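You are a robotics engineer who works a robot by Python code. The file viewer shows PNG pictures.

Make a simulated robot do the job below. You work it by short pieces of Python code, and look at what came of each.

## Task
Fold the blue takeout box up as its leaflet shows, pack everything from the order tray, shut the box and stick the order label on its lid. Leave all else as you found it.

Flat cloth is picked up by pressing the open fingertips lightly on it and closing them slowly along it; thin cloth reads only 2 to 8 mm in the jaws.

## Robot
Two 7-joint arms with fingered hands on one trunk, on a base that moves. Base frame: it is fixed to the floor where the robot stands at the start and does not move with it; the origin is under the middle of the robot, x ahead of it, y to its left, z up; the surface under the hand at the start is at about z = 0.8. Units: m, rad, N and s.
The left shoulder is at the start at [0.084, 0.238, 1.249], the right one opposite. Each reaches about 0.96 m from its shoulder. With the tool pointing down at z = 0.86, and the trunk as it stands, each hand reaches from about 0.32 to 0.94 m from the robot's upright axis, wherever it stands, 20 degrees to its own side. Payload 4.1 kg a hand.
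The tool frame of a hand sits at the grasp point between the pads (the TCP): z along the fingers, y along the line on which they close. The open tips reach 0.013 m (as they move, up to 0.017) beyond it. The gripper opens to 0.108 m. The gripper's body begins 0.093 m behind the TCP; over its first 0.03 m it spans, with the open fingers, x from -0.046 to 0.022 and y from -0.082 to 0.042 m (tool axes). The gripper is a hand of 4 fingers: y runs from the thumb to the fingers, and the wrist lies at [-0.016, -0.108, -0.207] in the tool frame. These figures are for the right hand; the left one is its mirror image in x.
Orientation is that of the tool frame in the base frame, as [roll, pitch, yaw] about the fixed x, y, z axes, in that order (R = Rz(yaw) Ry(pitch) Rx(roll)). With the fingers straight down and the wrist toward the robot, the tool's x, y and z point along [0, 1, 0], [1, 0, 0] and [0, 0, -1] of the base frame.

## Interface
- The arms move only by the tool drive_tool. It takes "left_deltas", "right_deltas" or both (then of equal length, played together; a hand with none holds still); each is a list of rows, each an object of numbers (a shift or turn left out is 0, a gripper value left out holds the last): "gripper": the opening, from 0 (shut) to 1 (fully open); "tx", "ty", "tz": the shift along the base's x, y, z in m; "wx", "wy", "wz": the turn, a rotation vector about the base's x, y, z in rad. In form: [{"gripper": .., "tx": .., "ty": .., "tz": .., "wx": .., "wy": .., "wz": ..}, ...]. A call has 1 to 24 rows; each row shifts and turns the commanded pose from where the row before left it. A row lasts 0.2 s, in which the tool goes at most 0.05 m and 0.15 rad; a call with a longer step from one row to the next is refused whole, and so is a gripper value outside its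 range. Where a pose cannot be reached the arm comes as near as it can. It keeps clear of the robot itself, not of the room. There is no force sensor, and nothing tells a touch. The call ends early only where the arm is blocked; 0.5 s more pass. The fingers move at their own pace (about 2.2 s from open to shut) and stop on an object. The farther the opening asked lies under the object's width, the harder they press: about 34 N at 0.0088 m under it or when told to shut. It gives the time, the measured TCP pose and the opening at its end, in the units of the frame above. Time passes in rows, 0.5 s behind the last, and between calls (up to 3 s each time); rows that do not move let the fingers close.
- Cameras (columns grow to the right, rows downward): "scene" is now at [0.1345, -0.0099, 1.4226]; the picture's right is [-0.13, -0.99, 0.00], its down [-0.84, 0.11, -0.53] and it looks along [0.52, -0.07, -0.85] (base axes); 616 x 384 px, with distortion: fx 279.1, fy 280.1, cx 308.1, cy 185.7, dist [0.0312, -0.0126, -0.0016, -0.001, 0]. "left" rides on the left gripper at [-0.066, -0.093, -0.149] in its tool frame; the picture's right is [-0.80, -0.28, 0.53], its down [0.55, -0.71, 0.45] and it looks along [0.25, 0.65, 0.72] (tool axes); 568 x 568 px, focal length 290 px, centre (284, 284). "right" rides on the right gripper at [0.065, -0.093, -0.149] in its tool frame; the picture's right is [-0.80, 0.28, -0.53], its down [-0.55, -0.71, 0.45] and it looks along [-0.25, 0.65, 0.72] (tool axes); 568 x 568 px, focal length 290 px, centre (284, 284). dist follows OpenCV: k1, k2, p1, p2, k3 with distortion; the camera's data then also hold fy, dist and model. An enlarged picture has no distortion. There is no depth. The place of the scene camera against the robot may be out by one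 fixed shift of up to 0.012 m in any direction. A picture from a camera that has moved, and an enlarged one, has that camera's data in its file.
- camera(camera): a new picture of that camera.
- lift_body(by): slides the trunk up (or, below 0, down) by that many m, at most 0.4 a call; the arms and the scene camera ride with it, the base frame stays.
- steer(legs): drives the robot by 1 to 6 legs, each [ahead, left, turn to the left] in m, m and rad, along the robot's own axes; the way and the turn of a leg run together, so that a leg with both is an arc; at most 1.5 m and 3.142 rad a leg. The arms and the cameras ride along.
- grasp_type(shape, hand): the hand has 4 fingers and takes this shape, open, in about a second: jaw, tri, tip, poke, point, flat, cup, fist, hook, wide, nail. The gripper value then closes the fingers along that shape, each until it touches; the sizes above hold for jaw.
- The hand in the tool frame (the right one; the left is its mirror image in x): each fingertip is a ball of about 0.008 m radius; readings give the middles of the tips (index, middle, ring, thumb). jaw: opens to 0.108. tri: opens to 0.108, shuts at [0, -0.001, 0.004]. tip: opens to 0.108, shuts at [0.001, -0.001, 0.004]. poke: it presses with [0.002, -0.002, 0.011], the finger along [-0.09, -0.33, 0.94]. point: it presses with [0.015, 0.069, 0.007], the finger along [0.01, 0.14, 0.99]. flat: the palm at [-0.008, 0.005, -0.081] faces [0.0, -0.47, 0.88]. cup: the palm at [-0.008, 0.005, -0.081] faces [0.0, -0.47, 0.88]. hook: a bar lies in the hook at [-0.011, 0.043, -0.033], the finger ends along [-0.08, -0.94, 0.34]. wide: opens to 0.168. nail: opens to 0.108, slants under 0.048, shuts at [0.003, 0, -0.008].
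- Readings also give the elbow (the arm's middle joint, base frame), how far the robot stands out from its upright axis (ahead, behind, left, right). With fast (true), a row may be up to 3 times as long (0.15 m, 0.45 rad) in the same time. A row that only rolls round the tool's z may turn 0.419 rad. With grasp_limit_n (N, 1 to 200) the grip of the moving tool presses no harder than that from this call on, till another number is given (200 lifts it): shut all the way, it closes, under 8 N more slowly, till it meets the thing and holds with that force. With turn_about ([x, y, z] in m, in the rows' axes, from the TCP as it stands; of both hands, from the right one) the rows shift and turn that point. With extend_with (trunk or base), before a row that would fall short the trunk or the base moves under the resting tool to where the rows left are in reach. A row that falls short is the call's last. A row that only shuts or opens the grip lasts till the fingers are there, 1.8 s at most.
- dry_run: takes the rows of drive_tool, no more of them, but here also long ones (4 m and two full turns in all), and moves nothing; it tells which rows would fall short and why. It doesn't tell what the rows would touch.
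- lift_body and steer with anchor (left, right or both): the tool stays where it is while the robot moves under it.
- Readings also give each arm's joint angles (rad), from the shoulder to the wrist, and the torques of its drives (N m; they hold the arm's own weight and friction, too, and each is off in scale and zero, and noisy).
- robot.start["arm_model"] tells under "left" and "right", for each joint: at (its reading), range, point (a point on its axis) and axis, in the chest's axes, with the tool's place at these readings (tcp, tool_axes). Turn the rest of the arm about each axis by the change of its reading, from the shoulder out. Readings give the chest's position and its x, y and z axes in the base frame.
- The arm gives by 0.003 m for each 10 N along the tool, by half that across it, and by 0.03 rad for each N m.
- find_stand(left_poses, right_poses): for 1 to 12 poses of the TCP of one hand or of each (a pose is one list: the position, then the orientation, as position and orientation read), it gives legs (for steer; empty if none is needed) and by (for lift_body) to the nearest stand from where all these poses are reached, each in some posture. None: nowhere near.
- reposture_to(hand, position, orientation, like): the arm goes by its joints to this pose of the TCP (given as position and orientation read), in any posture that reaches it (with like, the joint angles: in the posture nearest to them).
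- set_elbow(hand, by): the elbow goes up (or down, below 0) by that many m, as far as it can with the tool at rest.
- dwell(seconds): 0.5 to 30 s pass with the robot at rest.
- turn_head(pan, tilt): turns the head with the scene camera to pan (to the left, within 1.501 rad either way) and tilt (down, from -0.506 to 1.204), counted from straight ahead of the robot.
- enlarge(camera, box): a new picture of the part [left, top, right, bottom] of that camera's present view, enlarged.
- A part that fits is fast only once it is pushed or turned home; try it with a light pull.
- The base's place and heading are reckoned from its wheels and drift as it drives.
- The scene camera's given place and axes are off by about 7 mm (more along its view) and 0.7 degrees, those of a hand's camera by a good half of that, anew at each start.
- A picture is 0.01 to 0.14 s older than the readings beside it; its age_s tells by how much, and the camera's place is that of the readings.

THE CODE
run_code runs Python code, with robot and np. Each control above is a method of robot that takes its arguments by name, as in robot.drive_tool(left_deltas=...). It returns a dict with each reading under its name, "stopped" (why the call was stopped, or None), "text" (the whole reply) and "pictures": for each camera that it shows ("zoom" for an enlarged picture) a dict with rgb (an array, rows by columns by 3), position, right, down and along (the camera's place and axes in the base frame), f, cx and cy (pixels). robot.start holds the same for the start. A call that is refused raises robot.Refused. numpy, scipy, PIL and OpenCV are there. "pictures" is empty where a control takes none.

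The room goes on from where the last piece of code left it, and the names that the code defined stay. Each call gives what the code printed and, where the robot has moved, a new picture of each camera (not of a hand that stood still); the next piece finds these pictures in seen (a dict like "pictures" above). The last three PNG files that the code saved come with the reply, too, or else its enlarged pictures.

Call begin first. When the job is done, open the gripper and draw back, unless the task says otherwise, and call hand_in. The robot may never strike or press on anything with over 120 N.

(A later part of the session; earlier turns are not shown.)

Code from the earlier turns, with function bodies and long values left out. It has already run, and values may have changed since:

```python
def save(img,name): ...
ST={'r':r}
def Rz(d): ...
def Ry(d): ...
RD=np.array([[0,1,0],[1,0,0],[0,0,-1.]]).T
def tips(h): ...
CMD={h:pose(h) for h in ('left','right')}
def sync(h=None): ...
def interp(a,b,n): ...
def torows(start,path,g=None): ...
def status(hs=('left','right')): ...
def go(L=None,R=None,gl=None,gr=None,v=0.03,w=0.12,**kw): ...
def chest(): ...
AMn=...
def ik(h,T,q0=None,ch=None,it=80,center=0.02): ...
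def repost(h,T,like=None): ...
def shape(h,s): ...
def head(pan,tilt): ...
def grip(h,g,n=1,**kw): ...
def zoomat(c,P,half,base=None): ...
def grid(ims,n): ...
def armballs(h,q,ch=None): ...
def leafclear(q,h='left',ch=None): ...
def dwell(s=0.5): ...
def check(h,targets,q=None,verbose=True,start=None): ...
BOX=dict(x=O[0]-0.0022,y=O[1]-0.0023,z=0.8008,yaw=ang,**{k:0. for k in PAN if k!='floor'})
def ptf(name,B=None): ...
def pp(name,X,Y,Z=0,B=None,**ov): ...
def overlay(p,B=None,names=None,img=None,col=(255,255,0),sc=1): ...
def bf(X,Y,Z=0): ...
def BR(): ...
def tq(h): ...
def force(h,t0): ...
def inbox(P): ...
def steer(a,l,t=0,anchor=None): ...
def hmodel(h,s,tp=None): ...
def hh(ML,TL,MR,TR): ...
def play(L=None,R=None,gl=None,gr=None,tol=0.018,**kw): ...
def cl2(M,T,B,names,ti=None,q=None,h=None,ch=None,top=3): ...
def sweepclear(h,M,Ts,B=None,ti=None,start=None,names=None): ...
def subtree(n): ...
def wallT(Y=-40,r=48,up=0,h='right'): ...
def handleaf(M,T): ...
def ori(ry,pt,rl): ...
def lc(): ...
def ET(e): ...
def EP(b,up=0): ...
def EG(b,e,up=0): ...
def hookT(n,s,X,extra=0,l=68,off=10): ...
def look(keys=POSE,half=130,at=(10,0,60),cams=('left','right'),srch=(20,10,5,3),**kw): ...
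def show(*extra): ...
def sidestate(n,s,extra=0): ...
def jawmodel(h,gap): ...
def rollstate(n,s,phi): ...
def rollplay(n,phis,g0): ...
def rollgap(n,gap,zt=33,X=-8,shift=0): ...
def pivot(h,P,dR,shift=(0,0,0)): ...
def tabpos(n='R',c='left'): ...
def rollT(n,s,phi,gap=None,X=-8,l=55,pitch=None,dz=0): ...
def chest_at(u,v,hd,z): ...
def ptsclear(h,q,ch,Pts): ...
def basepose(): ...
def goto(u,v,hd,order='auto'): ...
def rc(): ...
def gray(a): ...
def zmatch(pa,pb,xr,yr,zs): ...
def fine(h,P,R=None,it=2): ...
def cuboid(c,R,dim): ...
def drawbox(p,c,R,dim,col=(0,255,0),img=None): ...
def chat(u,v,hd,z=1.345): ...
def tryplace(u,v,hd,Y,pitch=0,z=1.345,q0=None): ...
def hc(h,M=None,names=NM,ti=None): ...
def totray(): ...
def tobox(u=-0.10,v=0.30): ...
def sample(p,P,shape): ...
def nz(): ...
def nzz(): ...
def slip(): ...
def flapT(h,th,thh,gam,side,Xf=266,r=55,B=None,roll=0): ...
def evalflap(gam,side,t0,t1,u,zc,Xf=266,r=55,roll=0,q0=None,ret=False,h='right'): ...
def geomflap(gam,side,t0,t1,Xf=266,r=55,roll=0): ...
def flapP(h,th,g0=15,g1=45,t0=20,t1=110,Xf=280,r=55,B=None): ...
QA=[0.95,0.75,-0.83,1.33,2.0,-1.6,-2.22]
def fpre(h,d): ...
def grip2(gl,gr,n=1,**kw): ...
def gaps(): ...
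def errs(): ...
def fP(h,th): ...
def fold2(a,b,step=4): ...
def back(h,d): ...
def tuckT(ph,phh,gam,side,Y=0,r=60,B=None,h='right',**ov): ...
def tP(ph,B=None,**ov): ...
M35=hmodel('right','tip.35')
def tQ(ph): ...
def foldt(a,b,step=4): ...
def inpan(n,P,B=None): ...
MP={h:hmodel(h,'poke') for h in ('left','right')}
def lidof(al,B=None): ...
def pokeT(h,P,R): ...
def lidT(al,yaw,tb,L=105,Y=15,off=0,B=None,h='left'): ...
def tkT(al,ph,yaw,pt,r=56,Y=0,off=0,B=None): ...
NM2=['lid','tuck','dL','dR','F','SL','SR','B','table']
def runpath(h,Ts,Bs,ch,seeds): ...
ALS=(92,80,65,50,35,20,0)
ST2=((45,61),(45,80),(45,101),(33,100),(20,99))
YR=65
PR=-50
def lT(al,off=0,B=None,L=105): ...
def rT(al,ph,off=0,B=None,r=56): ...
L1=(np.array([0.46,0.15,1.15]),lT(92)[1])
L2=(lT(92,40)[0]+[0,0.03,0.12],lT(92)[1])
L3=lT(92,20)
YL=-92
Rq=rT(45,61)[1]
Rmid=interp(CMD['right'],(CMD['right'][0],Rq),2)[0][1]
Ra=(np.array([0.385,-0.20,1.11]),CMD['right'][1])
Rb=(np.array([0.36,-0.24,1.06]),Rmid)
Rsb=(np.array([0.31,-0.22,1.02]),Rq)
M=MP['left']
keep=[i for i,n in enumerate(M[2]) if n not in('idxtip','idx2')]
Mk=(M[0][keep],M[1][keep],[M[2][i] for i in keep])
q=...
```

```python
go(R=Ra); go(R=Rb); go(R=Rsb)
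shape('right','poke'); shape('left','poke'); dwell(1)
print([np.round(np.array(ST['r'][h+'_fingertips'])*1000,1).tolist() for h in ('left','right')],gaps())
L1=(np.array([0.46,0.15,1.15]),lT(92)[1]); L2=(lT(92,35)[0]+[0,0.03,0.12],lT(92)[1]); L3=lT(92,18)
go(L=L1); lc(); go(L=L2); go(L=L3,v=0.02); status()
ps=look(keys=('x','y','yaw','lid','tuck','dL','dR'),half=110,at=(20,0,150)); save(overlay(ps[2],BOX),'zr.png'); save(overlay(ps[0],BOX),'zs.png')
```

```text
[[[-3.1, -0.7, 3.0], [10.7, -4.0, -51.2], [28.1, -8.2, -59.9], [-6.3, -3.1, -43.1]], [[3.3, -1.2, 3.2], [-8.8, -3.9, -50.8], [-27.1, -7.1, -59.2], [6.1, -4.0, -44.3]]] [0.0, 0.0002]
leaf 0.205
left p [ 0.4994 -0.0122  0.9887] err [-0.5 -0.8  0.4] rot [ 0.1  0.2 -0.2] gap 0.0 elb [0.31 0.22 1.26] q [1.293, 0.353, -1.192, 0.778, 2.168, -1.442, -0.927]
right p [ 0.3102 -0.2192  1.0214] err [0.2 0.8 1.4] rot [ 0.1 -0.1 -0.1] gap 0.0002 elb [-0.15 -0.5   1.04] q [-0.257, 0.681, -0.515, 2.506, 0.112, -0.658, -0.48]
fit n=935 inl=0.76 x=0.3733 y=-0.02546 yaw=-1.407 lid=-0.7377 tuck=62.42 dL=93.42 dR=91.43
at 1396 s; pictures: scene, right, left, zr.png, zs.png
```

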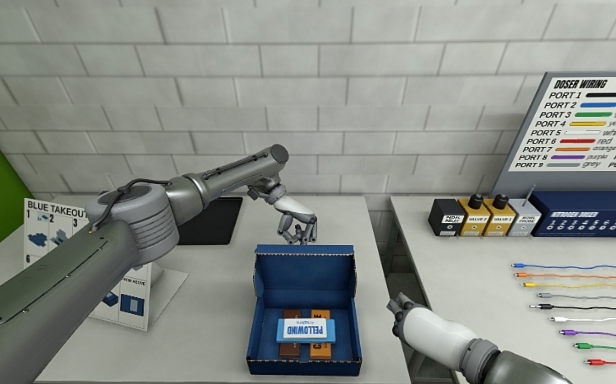

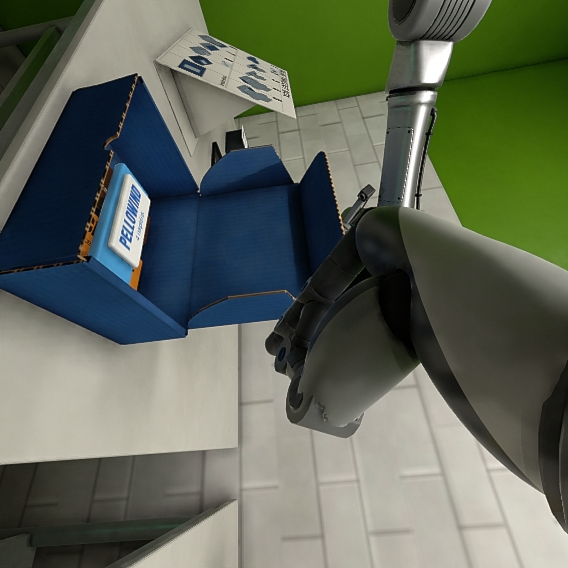

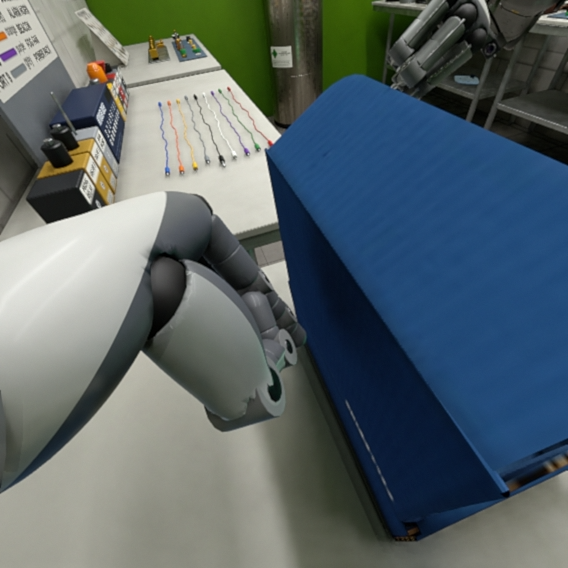

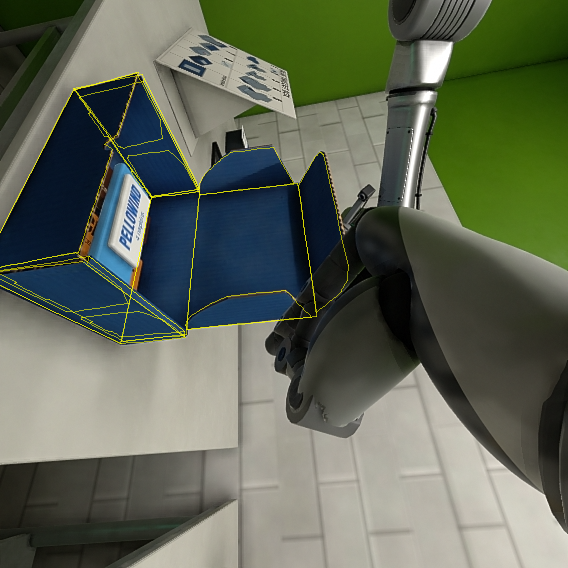

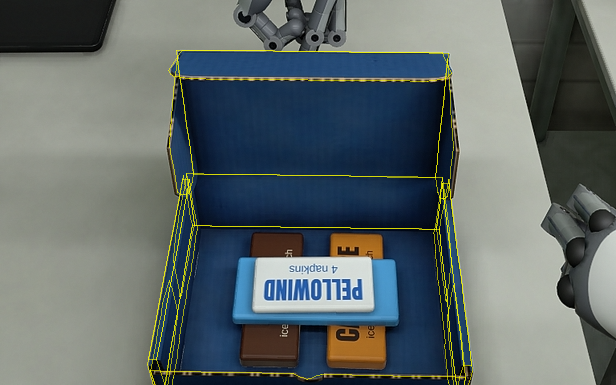

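```python
BF=dict(BOX); LL=130
def lidmove(a,b,step=3,L=None):
    als=np.linspace(a,b,int(np.ceil(abs(b-a)/step))+1)[1:]
    play(L=[lT(x,B=BF,L=L or LL) for x in als]); BOX['lid']=lidof(b); print(b,errs())
go(L=lT(93.4,6,B=BF,L=LL),v=0.01); t0=tq('left')
lidmove(96,80); print(np.round(force('left',t0),1)); lidmove(80,65)
ps=look(keys=('x','y','yaw','lid','tuck','dL','dR'),half=110,at=(20,0,120)); save(overlay(ps[2],BOX),'zr.png'); save(overlay(ps[0],BOX),'zs.png'); print('alpha',180-BOX['B']-BOX['lid'])
```

```text
80 [[-1.2, -0.7, -0.7], [0.2, 0.9, 1.4]]
[ 0.  -0.  -0.3]
65 [[-0.5, -2.3, -1.7], [-0.1, 1.3, 1.7]]
fit n=548 inl=0.77 x=0.3501 y=-0.02696 yaw=1.93 lid=14.67 tuck=80.07 dL=92.18 dR=93.95
alpha 78.03108556112124
at 1401 s; pictures: scene, left, zr.png, zs.png
```

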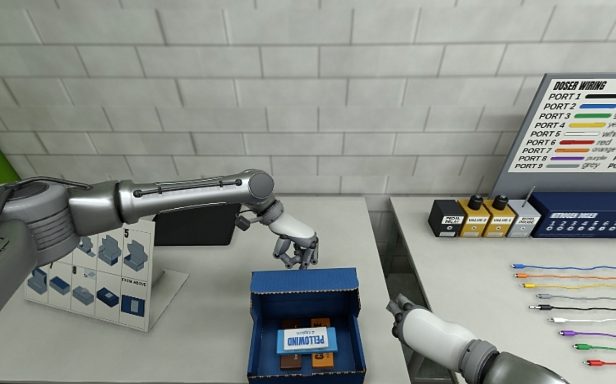

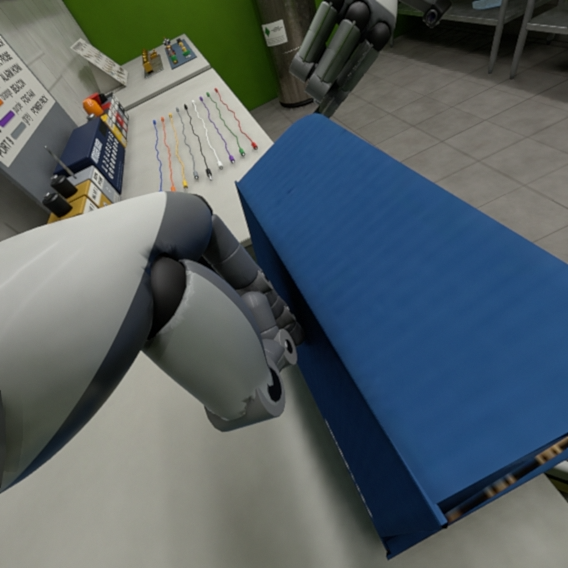

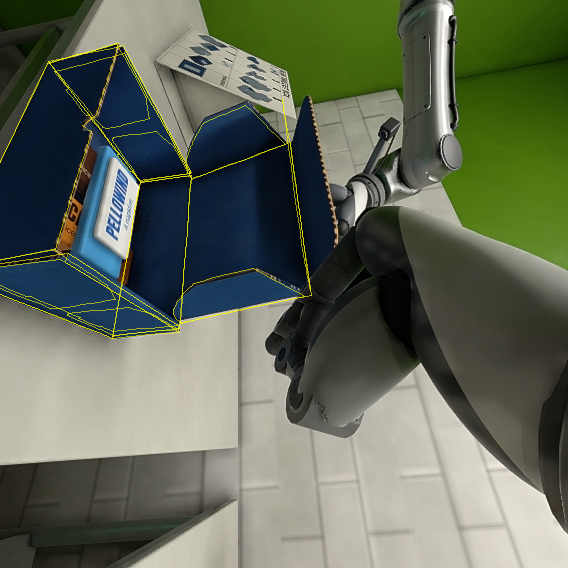

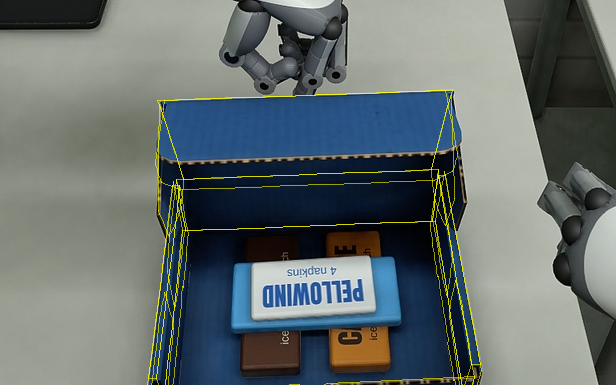

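```python
BOX['tuck']=62
a=zoomat('right',pp('dR',180,-130),45); b=zoomat('right',pp('dL',180,130),45)
save(grid([a['rgb'],b['rgb']],2),'z1.png')
a=zoomat('scene',pp('dR',185,-150),22); b=zoomat('scene',pp('dL',185,150),22)
save(grid([b['rgb'],a['rgb']],2),'z2.png')
save(zoomat('left',pp('dL',180,130),70)['rgb'],'z3.png')
```

```text
at 1401 s; pictures: z1.png, z2.png, z3.png
```

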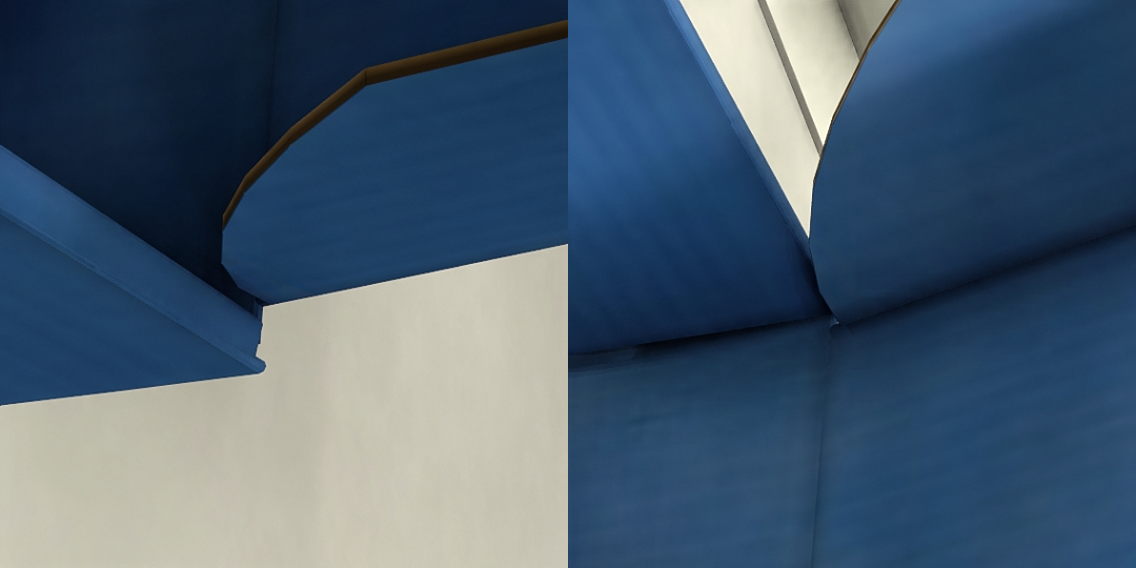

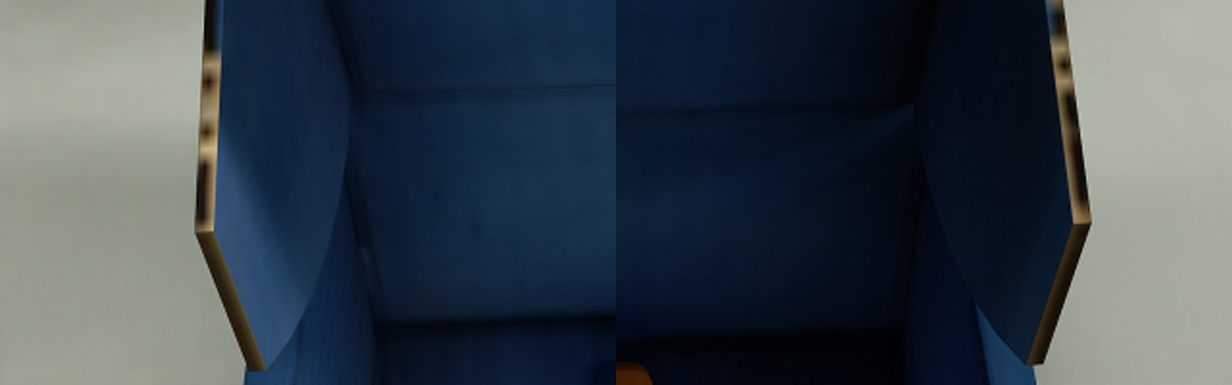

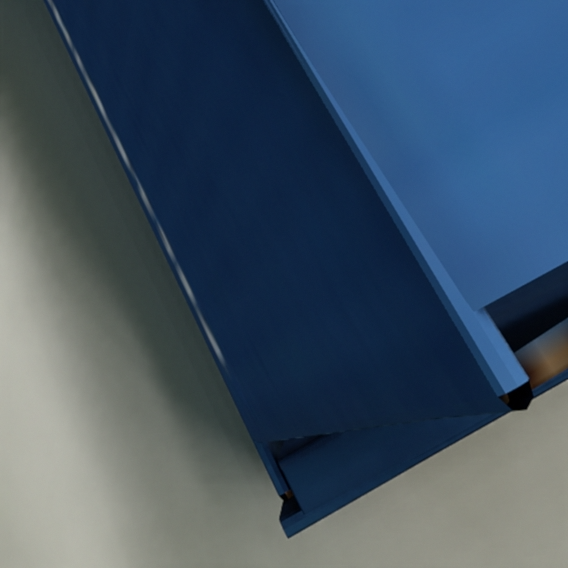

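```python
steer(-0.05,0,anchor='left'); dwell(); sync('right')
ps=look(keys=('x','y','yaw','B','lid','tuck'),half=110,at=(20,0,120))
def fT(off=0,Y=0,Z=45,B=None): return pokeT('right',pp('F',-84.5-Z,Y,-10.5-off,B or BOX),BR()@Ry(-55)@Rz(YR)@RD)
Ra=(fT(25)[0]+[-0.01,-0.10,0.09],fT()[1]); Rb=fT(25)
print(sweepclear('right',MP['right'],[Ra,Rb],names=NM2),np.round(Rb[0],3))
print(robot.dry_run(right_deltas=torows(CMD['right'],[Ra,Rb,fT(0)]))['text'][:300])
q=np.array(ST['r']['right_joint angles'])
for T in (Ra,Rb): q,ep,er,P=ik('right',T,q,center=0.005); print(np.round(q,2),ep,np.round(P[3],2),cl2(MP['right'],T,BOX,NM2,None,q,'right'))
```

```text
base [-0.1974 -0.0362] 0.009
fit n=902 inl=0.78 x=0.3481 y=-0.02567 yaw=2.446 B=93.18 lid=5.132 tuck=62.53
(26, 'idxtip', 'F') [ 0.225 -0.032  0.848]
every row is in reach
right fingertips at the last pose, as now bent (base frame): [[0.171, -0.506, 0.844], [0.135, -0.522, 0.883], [0.139, -0.532, 0.901], [0.132, -0.516, 0.868]]
[-0.38  0.47 -0.73  2.26 -0.22 -0.36 -0.55] 1.2172742097992417e-08 [-0.25 -0.42  1.01] [(61, 'idxtip', 'F'), (69, 'idxtip', 'SR'), (125, 'ring1', 'dR')]
[-0.37  0.16 -0.78  1.87 -0.38 -0.19 -0.61] 8.701401346784912e-09 [-0.25 -0.31  0.98] [(26, 'idxtip', 'F'), (51, 'idxtip', 'table'), (104, 'mid1', 'SL')]
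at 1405 s; pictures: scene, right, 2713_zoom.png
```

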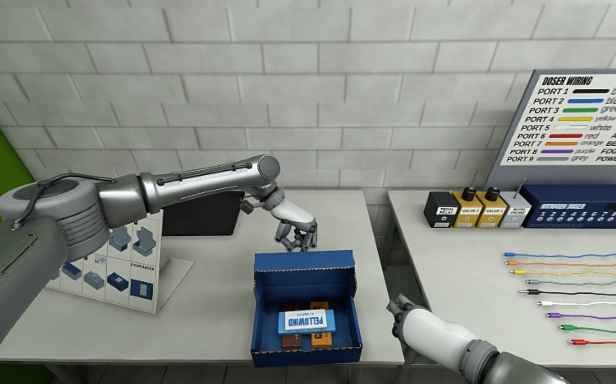

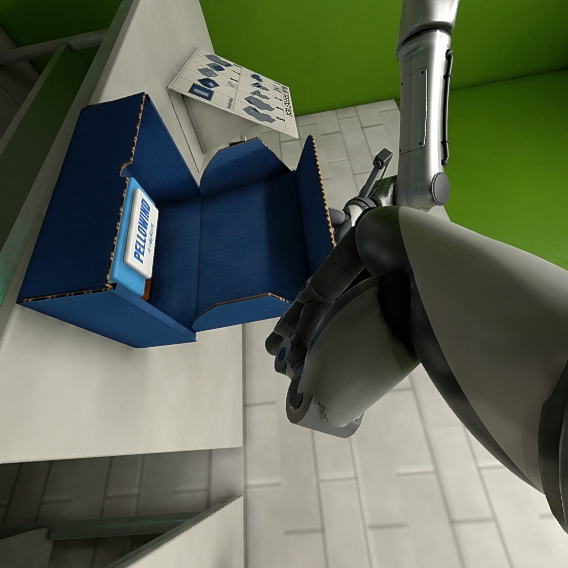

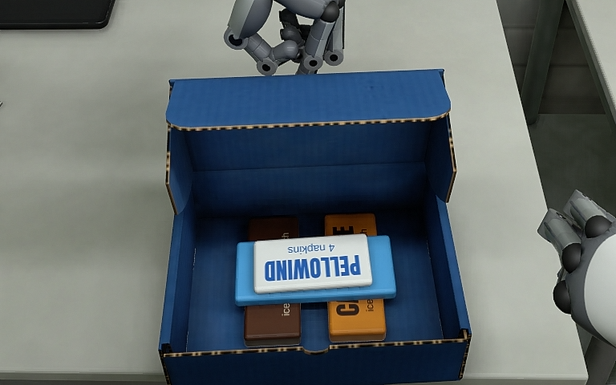

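```python
go(R=Ra); go(R=fT(25,Z=22),v=0.02); go(R=fT(8,Z=22),v=0.01); print(fine('right',fT(8,Z=22)[0]))
go(R=fT(0,Z=22),v=0.004)
d=np.array([0.028,0,0])
go(L=CMD['left'][0]+d+[0.004,0,0],R=CMD['right'][0]+d+[0,0.006,0],v=0.004); BOX['x']+=0.028; BOX['yaw']-=1.5
ps=look(keys=('x','y','yaw','B','F','lid','tuck'),half=110,at=(20,0,120)); save(overlay(ps[2],BOX),'zr.png'); save(overlay(ps[0],BOX),'zs.png'); status()
print('right tip in F',np.round(inpan('F',tips('right')[0]),1),'left tip in lid',np.round(inpan('lid',tips('left')[0]),1))
```

```text
[-0.6  0.4 -0.8]
fit n=661 inl=0.76 x=0.3777 y=-0.02179 yaw=-0.1758 B=93 F=87.44 lid=4.792 tuck=63.2
left p [ 0.452  -0.0128  1.0058] err [ 0.1 -1.1 -1.6] rot [-0.1  0.1 -0. ] gap 0.0 elb [0.26 0.29 1.28] q [1.283, 0.527, -1.239, 1.178, 2.068, -1.187, -0.834]
right p [ 0.2792 -0.0248  0.8268] err [0.4 0.1 0.9] rot [-0.1 -0.2  0. ] gap 0.0002 elb [-0.21 -0.29  0.97] q [-0.255, 0.103, -0.723, 1.756, -0.199, -0.178, -0.754]
right tip in F [-107.9   -0.5  -10.7] left tip in lid [286.    7.   -7.1]
at 1416 s; pictures: scene, right, left, zr.png, zs.png
```

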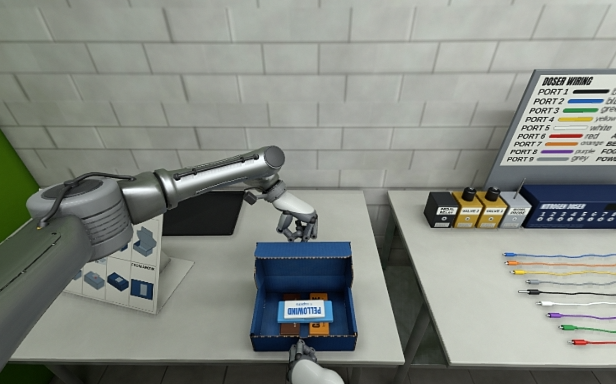

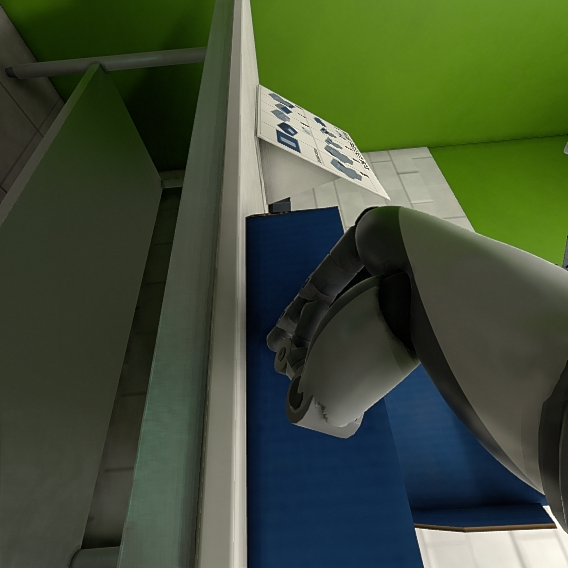

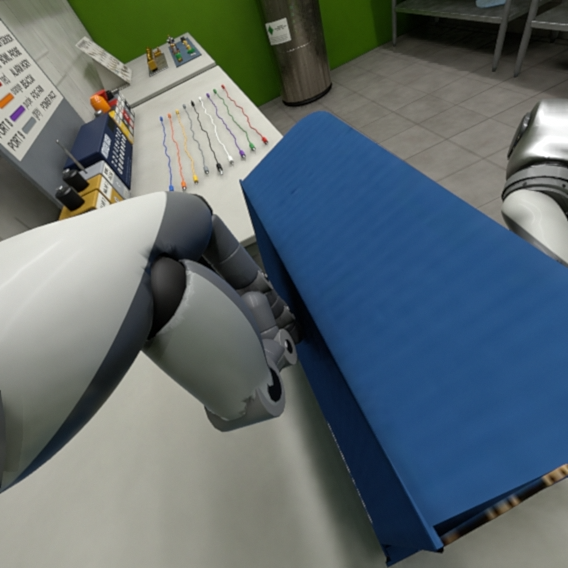

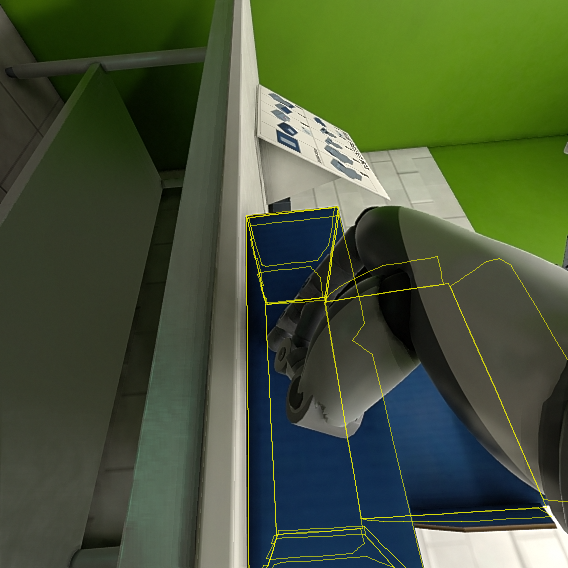

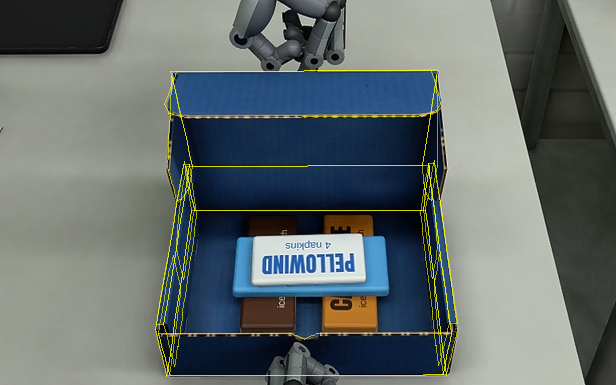

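```python
BF=dict(BOX)
def lQ(al,off=0):
    return lidT(al,YL,np.interp(al,[30,92],[0,28]),L=np.interp(al,[0,45,82],[85,95,119.5]),Y=np.interp(al,[45,82],[3,7]),off=off+np.interp(al,[40,82],[-0.5,-3]),B=BF)
def lidmove(a,b,step=2.5):
    als=np.linspace(a,b,int(np.ceil(abs(b-a)/step))+1)[1:]
    play(L=[lQ(x) for x in als]); BOX['lid']=lidof(b); print(b,errs())
alpha=lambda: round(180-BOX['B']-BOX['lid'],1)
lidmove(alpha(),60)
ps=look(keys=('x','y','yaw','B','lid','tuck'),half=100,at=(10,0,100)); print(alpha()); save(overlay(ps[0],BOX),'zs0.png')
if abs(alpha()-60)<6:
    lidmove(60,42)
    ps=look(keys=('x','y','yaw','B','lid','tuck'),half=100,at=(10,0,100)); print(alpha()); save(overlay(ps[0],BOX),'zs.png'); save(overlay(ps[1],BOX),'zl.png')
```

```text
60 [[0.0, -0.2, -2.5], [-1.6, 1.3, 0.6]]
fit n=507 inl=0.82 x=0.3761 y=-0.01874 yaw=1.216 B=91.92 lid=28.17 tuck=57.62
59.9
42 [[-1.2, 0.3, -0.4], [-1.4, 1.8, 1.0]]
fit n=505 inl=0.81 x=0.3766 y=-0.01957 yaw=1.118 B=90.54 lid=50.41 tuck=55.2
39.0
at 1421 s; pictures: scene, left, zs0.png, zs.png, zl.png
```

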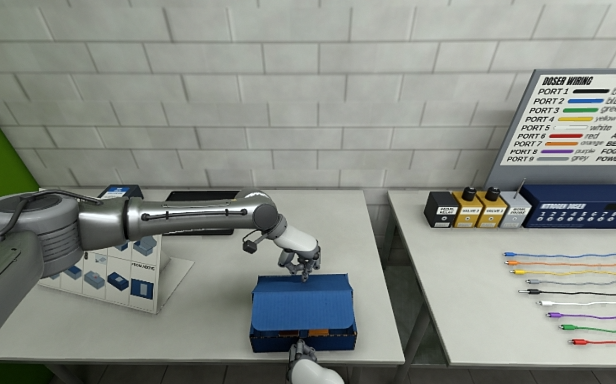

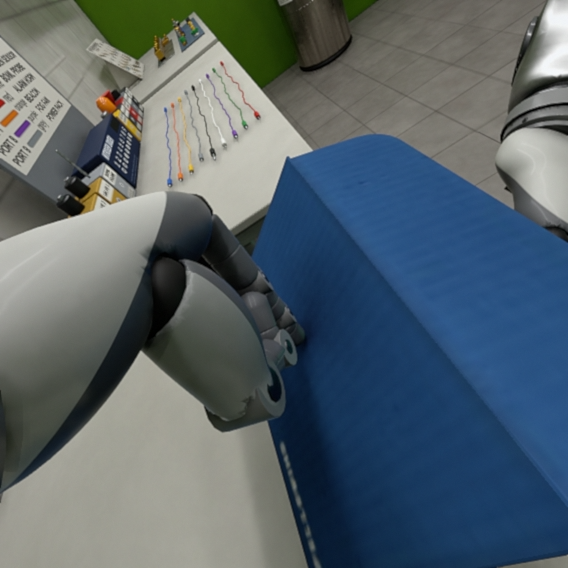

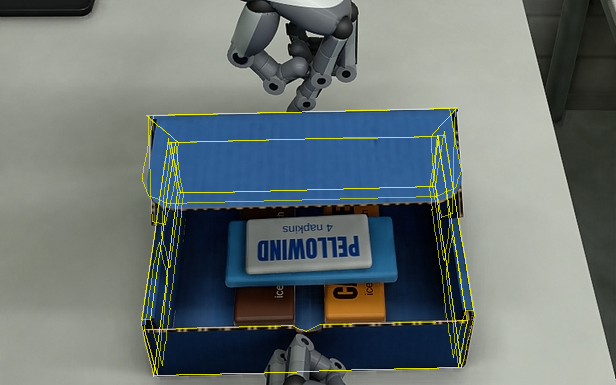

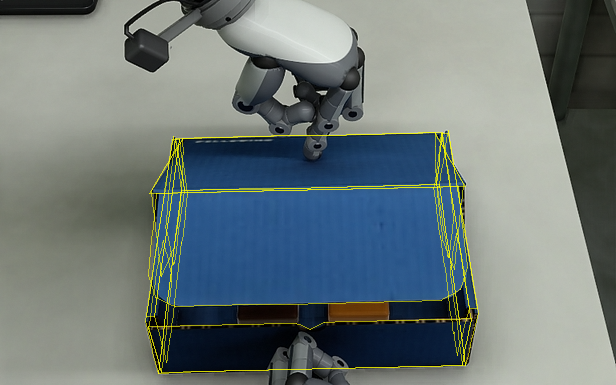

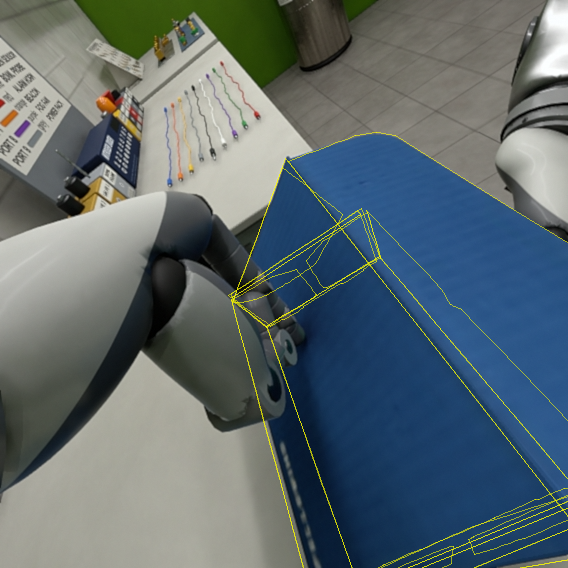

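```python
go(R=CMD['right'][0]+[-0.03,0,0.005],v=0.015); go(R=CMD['right'][0]+[-0.02,-0.10,0.02]); go(R=np.array([0.27,-0.25,0.96]))
BOX['tuck']=61; BOX['lid']=lidof(41)
ps=look(keys=('x','y','yaw','B','lid','tuck','dL','dR'),half=100,at=(10,0,100)); print(alpha()); save(overlay(ps[2],BOX),'zr.png'); status()
save(zoomat('right',bf(0,-60,100),130)['rgb'],'z.png')
```

```text
fit n=825 inl=0.84 x=0.3769 y=-0.01887 yaw=1.088 B=93.26 lid=46.23 tuck=57.28 dL=93.13 dR=93.2
40.5
left p [ 0.3956 -0.0192  0.9552] err [-1.6 -0.3 -0.9] rot [-0.   0.  -0.2] gap 0.0 elb [0.23 0.35 1.27] q [1.215, 0.675, -1.41, 1.634, 1.773, -0.787, -0.572]
right p [ 0.2704 -0.248   0.9602] err [0.4 2.  0.2] rot [-0.1  0.1  0. ] gap 0.0002 elb [-0.21 -0.53  1.07] q [-0.305, 0.77, -0.532, 2.265, 0.091, -0.248, -0.503]
at 1426 s; pictures: scene, right, zr.png, z.png
```

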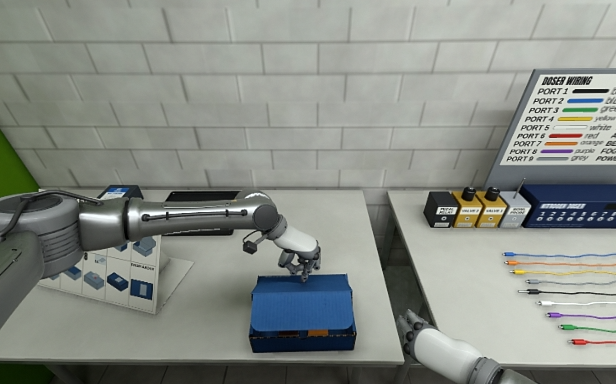

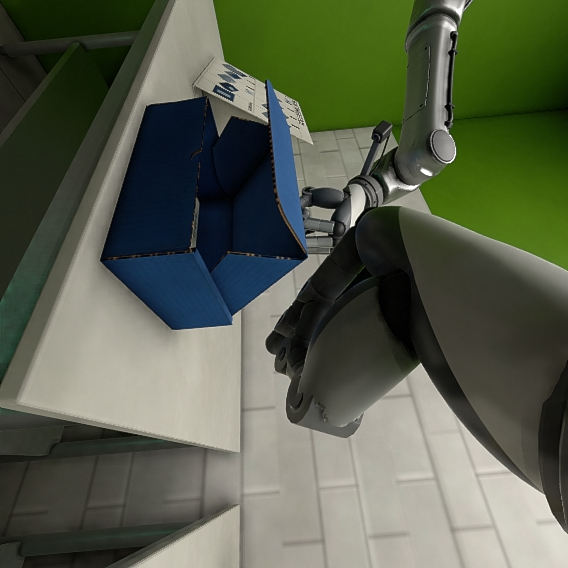

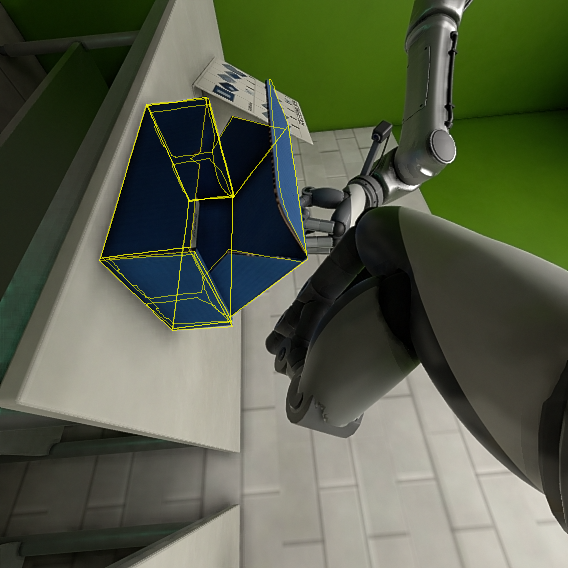

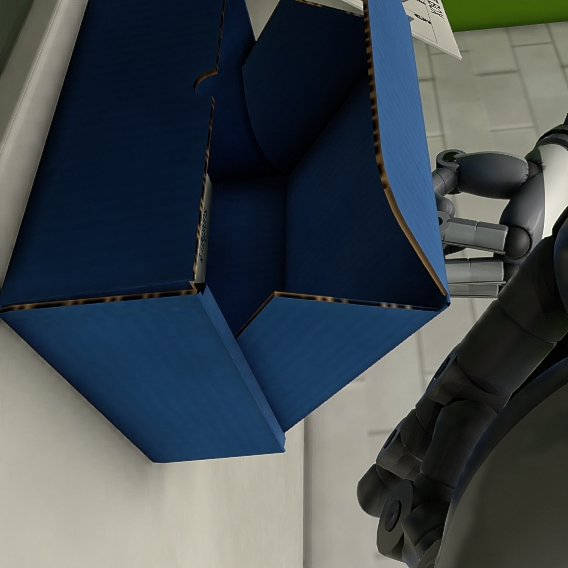

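```python
BF=dict(BOX)
lidmove(41,25); lidmove(25,10)
ps=look(keys=('x','y','yaw','B','lid','tuck'),half=100,at=(10,0,100)); print(alpha()); save(overlay(ps[2],BOX),'zr0.png')
lidmove(10,48,4); BOX['lid']=lidof(40)
ps=look(keys=('x','y','yaw','B','F','lid','tuck'),half=100,at=(10,0,100)); print(alpha()); save(overlay(ps[2],BOX),'zr.png'); save(overlay(ps[0],BOX),'zs.png')
```

```text
25 [[-0.3, -1.0, -1.5], [0.4, 1.9, 0.2]]
10 [[-1.3, -0.9, -1.9], [0.3, 2.2, 0.2]]
fit n=590 inl=0.82 x=0.3773 y=-0.01877 yaw=1.045 B=90.93 lid=79.04 tuck=55.8
10.0
48 [[-0.5, -1.0, -1.4], [0.4, 2.1, 0.1]]
fit n=876 inl=0.79 x=0.3766 y=-0.01889 yaw=1.07 B=93.01 F=87.18 lid=52.88 tuck=58.77
34.1
at 1434 s; pictures: scene, left, zr0.png, zr.png, zs.png
```

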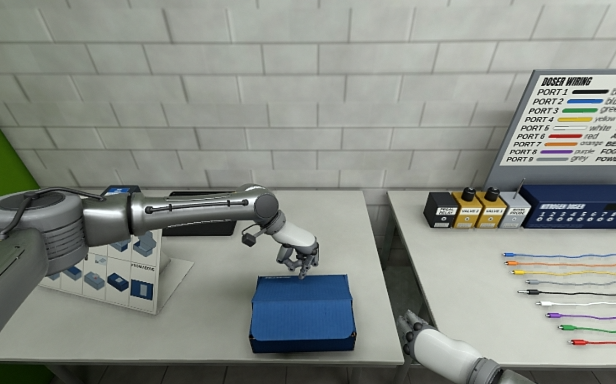

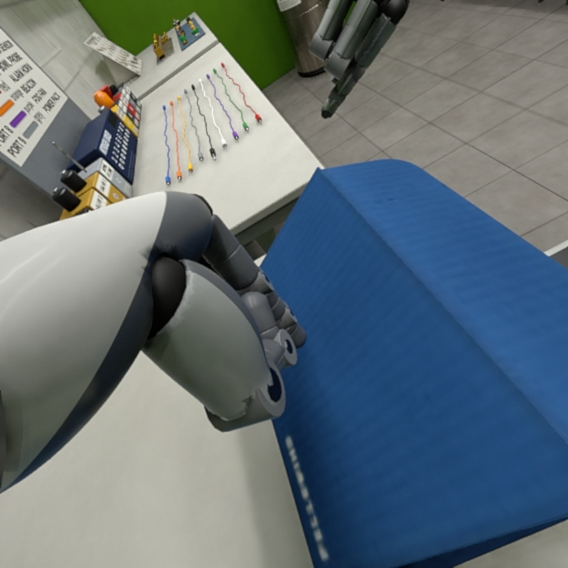

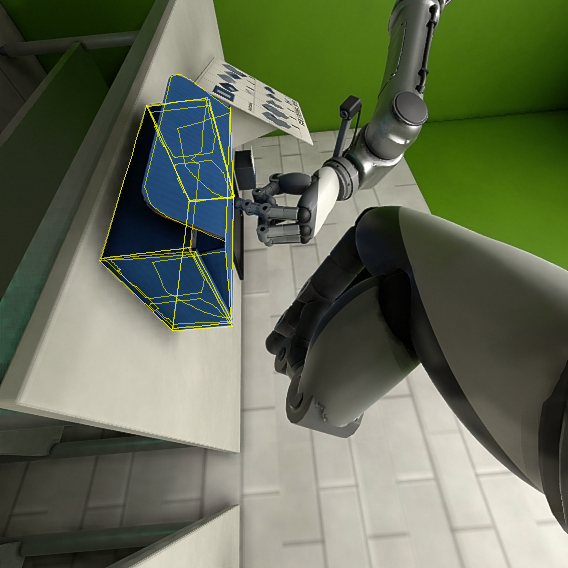

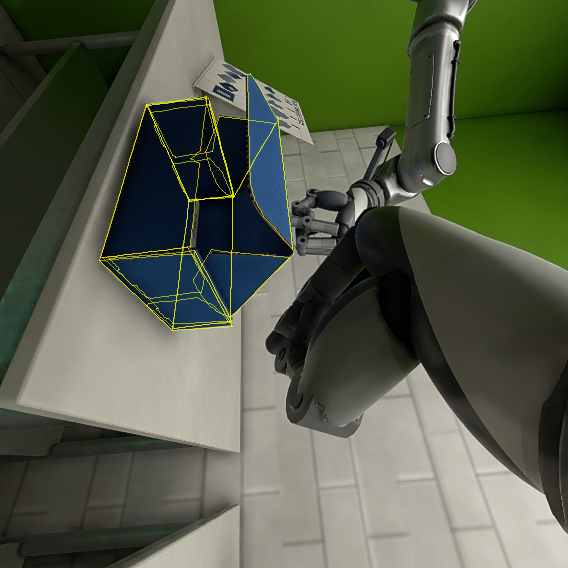

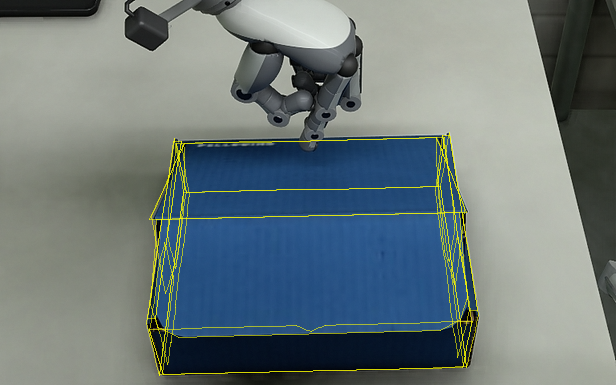

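```python
from scipy.optimize import brentq
GAP=76
MJ2=jawmodel('right',GAP); TJ=MJ2[0][:4].copy()
def wedgeT(al,ph,Bang,r=55,psi=15,toff=0,foff=0,Y=0,B=None,tj=None):
    tj=TJ if tj is None else tj
    B=dict(B or BOX,B=Bang,tuck=ph); B['lid']=180-al-Bang
    P=pp('tuck',329+r,Y,-9.5-toff,B); Rl,tl=ptf('lid',B)
    def T(p): R=Rz(B['yaw'])@Ry(-p)@Rz(psi)@RD; return (P-R@tj[3],R)
    def f(p): t,R=T(p); return (-((tj[:3]@R.T+t-tl)@Rl[:,2])).min()*1000-9.5-foff
    p=brentq(f,-25,60); return T(p),p,B
SEQ=((35,58,93),(36,70,91),(36,85,88),(35,102,87.5),(28,102,87.5),(20,100,87.5))
keep=[i for i,n in enumerate(MJ2[2]) if not n.endswith('tip')]; Mk=(MJ2[0][keep],MJ2[1][keep],[MJ2[2][i] for i in keep])
for psi in (0,20):
    Ts=[];Bs=[]
    for al,ph,Ba in SEQ:
        T,p,B=wedgeT(al,ph,Ba,psi=psi); Ts.append(T); Bs.append(B); tp=TJ@T[1].T+T[0]
        print(psi,al,ph,'pitch %.0f'%p,'finger',np.round(inpan('lid',tp[0],B)),'tuck tip',np.round(inbox(pp('tuck',405.5,0,0,B))),cl2(Mk,T,B,NM2,top=2),cl2((MJ2[0][:4],MJ2[1][:4],MJ2[2][:4]),T,B,['F'],top=1))
    for u in (-0.197,-0.24):
        b=runpath('right',Ts,Bs,chat(u,-0.036,0,chest()[0][2]),[[0.8,0.9,-1.3,2.1,0.4,-1.0,1.2],[0.0,0.5,-0.6,2.1,0.0,-1.0,0.3]]); print('   ',u,b and (b[1:3],np.round(b[3][0],1).tolist(),np.round(b[3][-1],1).tolist()))
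def sT(off=0,Z=25,tb=8,B=None,Y=0): return pokeT('left',pp('B',84.5+Z,Y,-9.5-off,B or BOX),BR()@Ry(tb)@Rz(-92)@RD)
M=MP['left']; keep=[i for i,n in enumerate(M[2]) if n not in('idxtip','idx2')]; MkL=(M[0][keep],M[1][keep],[M[2][i] for i in keep])
for tb in (10,15,20,25):
    T=sT(tb=tb); q,ep,er,P=ik('left',T,center=0.005); print(tb,np.round(q,2),round(ep,4),cl2(MkL,T,Bs[2],NM2,None,q,'left',top=2),min(hh(M,T,MJ2,t) for t in Ts))
```

```text
0 35 58 pitch -0 finger [290.  13. -10.] tuck tip [-123.    0.  145.] [(10, 'idx2', 'lid'), (21, 'th2', 'tuck')] [(74, 'thumbtip', 'F')]
0 36 70 pitch 4 finger [285.  13.  -9.] tuck tip [-112.    0.  135.] [(9, 'idx2', 'lid'), (20, 'th2', 'tuck')] [(65, 'thumbtip', 'F')]
0 36 85 pitch 9 finger [277.  13. -10.] tuck tip [-94.   0. 120.] [(8, 'idx2', 'lid'), (19, 'th2', 'tuck')] [(53, 'thumbtip', 'F')]
0 35 102 pitch 11 finger [262.  13.  -9.] tuck tip [-75.  -0. 105.] [(8, 'idx2', 'lid'), (15, 'th2', 'tuck')] [(41, 'thumbtip', 'F')]
0 28 102 pitch 18 finger [262.  13. -10.] tuck tip [-76.   0.  85.] [(8, 'idx2', 'lid'), (15, 'th2', 'tuck')] [(21, 'thumbtip', 'F')]
0 20 100 pitch 26 finger [264.  13.  -9.] tuck tip [-78.  -0.  62.] [(8, 'idx2', 'lid'), (15, 'th2', 'F')] [(3, 'thumbtip', 'F')]
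    -0.197 ((0.31, 0.26), [0.9, 0.5, -1.4, 2.1, 0.3, -1.7, 1.7], [0.6, 0.4, -1.5, 1.8, -0.5, -1.5, 1.7])
    -0.24 ((0.41, 0.25), [0.9, 0.5, -1.4, 2.0, 0.3, -1.6, 1.6], [0.7, 0.4, -1.4, 1.7, -0.4, -1.4, 1.7])
20 35 58 pitch 5 finger [302.  44.  -9.] tuck tip [-123.    0.  145.] [(9, 'idx2', 'lid'), (16, 'idx2', 'tuck')] [(74, 'thumbtip', 'F')]
20 36 70 pitch 10 finger [299.  44. -10.] tuck tip [-112.    0.  135.] [(8, 'idx2', 'lid'), (17, 'idx2', 'tuck')] [(65, 'thumbtip', 'F')]
20 36 85 pitch 16 finger [292.  44.  -9.] tuck tip [-94.   0. 120.] [(7, 'idx2', 'lid'), (20, 'idx2', 'tuck')] [(53, 'thumbtip', 'F')]
20 35 102 pitch 19 finger [277.  44. -10.] tuck tip [-75.  -0. 105.] [(7, 'idx2', 'lid'), (17, 'th2', 'tuck')] [(41, 'thumbtip', 'F')]
20 28 102 pitch 26 finger [277.  44. -10.] tuck tip [-76.   0.  85.] [(7, 'idx2', 'lid'), (17, 'th2', 'tuck')] [(21, 'thumbtip', 'F')]
20 20 100 pitch 34 finger [279.  44. -10.] tuck tip [-78.  -0.  62.] [(7, 'idx2', 'lid'), (14, 'th2', 'F')] [(3, 'thumbtip', 'F')]
    -0.197 ((0.43, 0.26), [0.3, 0.1, -0.9, 2.0, -0.1, -1.6, 0.6], [0.2, 0.2, -1.1, 1.8, -0.8, -1.0, 1.0])
    -0.24 ((0.51, 0.26), [0.9, 0.5, -1.4, 2.0, 0.3, -1.4, 1.3], [0.6, 0.4, -1.4, 1.7, -0.6, -1.2, 1.4])
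10 [ 1.1   0.13 -0.99  0.47  1.76 -1.18 -1.29] 0.0 [(-3, 'th2', 'B'), (1, 'idx1', 'lid')] (59, 'cam', 'idx2')
15 [ 1.03  0.14 -0.8   0.57  1.56 -1.29 -1.18] 0.0176 [(0, 'th2', 'B'), (5, 'idx1', 'lid')] (69, 'cam', 'mid2')
20 [ 1.02  0.14 -0.77  0.57  1.56 -1.35 -1.14] 0.0331 [(2, 'th2', 'B'), (9, 'idx1', 'lid')] (80, 'cam', 'mid2')
25 [ 1.02  0.14 -0.75  0.57  1.57 -1.41 -1.1 ] 0.0481 [(5, 'th2', 'B'), (14, 'idx1', 'lid')] (91, 'cam', 'mid2')
at 1434 s; pictures: none, as the robot has not moved
```

```python
Ts=[];Bs=[]
for al,ph,Ba in SEQ:
    T,p,B=wedgeT(al,ph,Ba,psi=10); Ts.append(T); Bs.append(B)
TS=sT(Z=38,tb=20); print(cl2(MkL,TS,Bs[2],NM2,top=3),cl2(MkL,sT(Z=38,tb=20,B=Bs[3]),Bs[3],NM2,top=3))
for u,v,hd,zc in ((-0.197,-0.036,-15,1.34),(-0.197,0.03,-20,1.34),(-0.197,0.03,-20,1.28),(-0.17,0.06,-20,1.30),(-0.16,-0.036,0,1.28),(-0.18,0.08,-25,1.32)):
    ch=chat(u,v,hd,zc)
    b=runpath('right',Ts,Bs,ch,[[0.8,0.9,-1.3,2.1,0.4,-1.0,1.2]]); q,ep,er,P=ik('left',TS,None,ch,center=0.005)
    print(u,v,hd,zc,b and (b[1:3],np.round(b[3][0],1).tolist(),np.round(b[3][-1],1).tolist()),'| L',np.round(q,2),round(ep,4),cl2((Mk[0][-8:]*0-[0,0,1],Mk[1][-8:],Mk[2][-8:]),TS,Bs[0],NM2,None,q,'left',ch,top=1), b and round(min(np.linalg.norm(a-c)-r1-r2 for qq in b[3] for a,r1 in armballs('left',q,ch) for c,r2 in armballs('right',qq,ch)),3), round(leafclear(q,'left',ch),3))
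```

```text
[(1, 'th2', 'B'), (5, 'th2', 'lid'), (54, 'ring1', 'table')] [(4, 'th2', 'B'), (8, 'th2', 'lid'), (53, 'ring1', 'table')]
-0.197 -0.036 -15 1.34 ((0.53, 0.26), [1.0, 0.2, -1.5, 1.9, 0.3, -1.5, 1.4], [0.7, 0.2, -1.6, 1.7, -0.5, -1.3, 1.5]) | L [ 0.92  0.6  -1.02  0.93  1.94 -1.19 -1.02] 0.0 [(117, 'arm', 'lid')] 0.085 0.174
-0.197 0.03 -20 1.34 ((0.56, 0.27), [1.0, 0.3, -1.4, 2.0, 0.3, -1.4, 1.3], [0.7, 0.3, -1.5, 1.7, -0.5, -1.1, 1.4]) | L [ 0.91  0.62 -1.03  0.99  1.93 -1.11 -0.92] 0.0 [(125, 'arm', 'lid')] 0.085 0.153
-0.197 0.03 -20 1.28 ((0.46, 0.27), [1.1, 0.4, -1.4, 2.1, 0.5, -1.5, 1.4], [0.8, 0.3, -1.6, 1.9, -0.4, -1.3, 1.5]) | L [ 0.95  0.74 -1.06  1.19  1.95 -1.1  -0.78] 0.0 [(123, 'arm', 'lid')] 0.085 0.134
-0.17 0.06 -20 1.3 ((0.38, 0.27), [1.0, 0.4, -1.4, 2.1, 0.4, -1.5, 1.4], [0.7, 0.4, -1.5, 1.9, -0.4, -1.2, 1.4]) | L [ 0.94  0.7  -1.11  1.25  1.91 -1.01 -0.71] 0.0 [(128, 'arm', 'SL')] 0.085 0.116
-0.16 -0.036 0 1.28 ((0.21, 0.28), [1.1, 0.5, -1.5, 2.3, 0.4, -1.7, 1.7], [0.7, 0.4, -1.6, 2.1, -0.4, -1.7, 1.6]) | L [ 1.1   0.37 -1.11  0.95  1.91 -1.25 -0.92] 0.0 [(106, 'arm', 'lid')] 0.085 0.165
-0.18 0.08 -25 1.32 ((0.48, 0.27), [1.0, 0.4, -1.4, 2.0, 0.4, -1.4, 1.3], [0.7, 0.3, -1.5, 1.8, -0.5, -1.1, 1.3]) | L [ 0.88  0.74 -1.08  1.22  1.92 -0.98 -0.74] 0.0 [(130, 'arm', 'SL')] 0.085 0.118
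at 1434 s; pictures: none, as the robot has not moved
```

```python
go(L=(np.array([0.43,0.02,1.10]),sT(tb=15)[1]),R=np.array([0.30,-0.25,1.08])); lc()
goto(-0.19,0.02,-20); head(0.28,0.65); status()
go(L=(np.array([0.49,0.03,1.08]),sT(tb=20)[1])); lc()
shape('right','jaw'); grip('right',GAP/108,1)
Tp=(np.array([0.27,-0.30,1.12]),Ts[0][1]); q,ep,er,P=ik('right',Tp,[1.0,0.4,-1.4,2.0,0.3,-1.4,1.3],center=0.01); print(np.round(q,2),ep)
repost('right',Tp,like=q); status()
```

```text
leaf 0.255
base [-0.19   0.022 -0.343]
left p [ 0.4185 -0.1449  1.0969] err [-1.8 -1.5  0.6] rot [0. 0. 0.] gap 0.0 elb [0.36 0.23 1.35] q [1.375, 0.747, -1.25, 1.464, 2.142, -1.152, -0.674]
right p [ 0.2061 -0.3518  1.0799] err [ 0.  -0.5 -0.2] rot [-0.  -0.  -0.1] gap 0.0002 elb [-0.32 -0.5   1.1 ] q [-0.14, 0.904, -0.445, 2.496, 0.204, -0.534, -0.351]
leaf 0.215
[ 1.02  1.16 -1.14  2.41  0.8  -1.15  1.04] 5.5413936156036725e-08
left p [0.4907 0.0306 1.0795] err [ 0.7  0.6 -0.5] rot [ 0.   0.1 -0.1] gap 0.0 elb [0.33 0.37 1.34] q [1.222, 1.08, -1.215, 1.48, 2.236, -1.131, -0.677]
right p [ 0.2705 -0.2999  1.1191] err [ 0.5  0.1 -0.9] rot [0.1 0.2 0.1] gap 0.0765 elb [-0.07 -0.59  1.32] q [1.033, 1.183, -1.152, 2.429, 0.801, -1.134, 1.058]
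at 1448 s; pictures: scene, right, left
```

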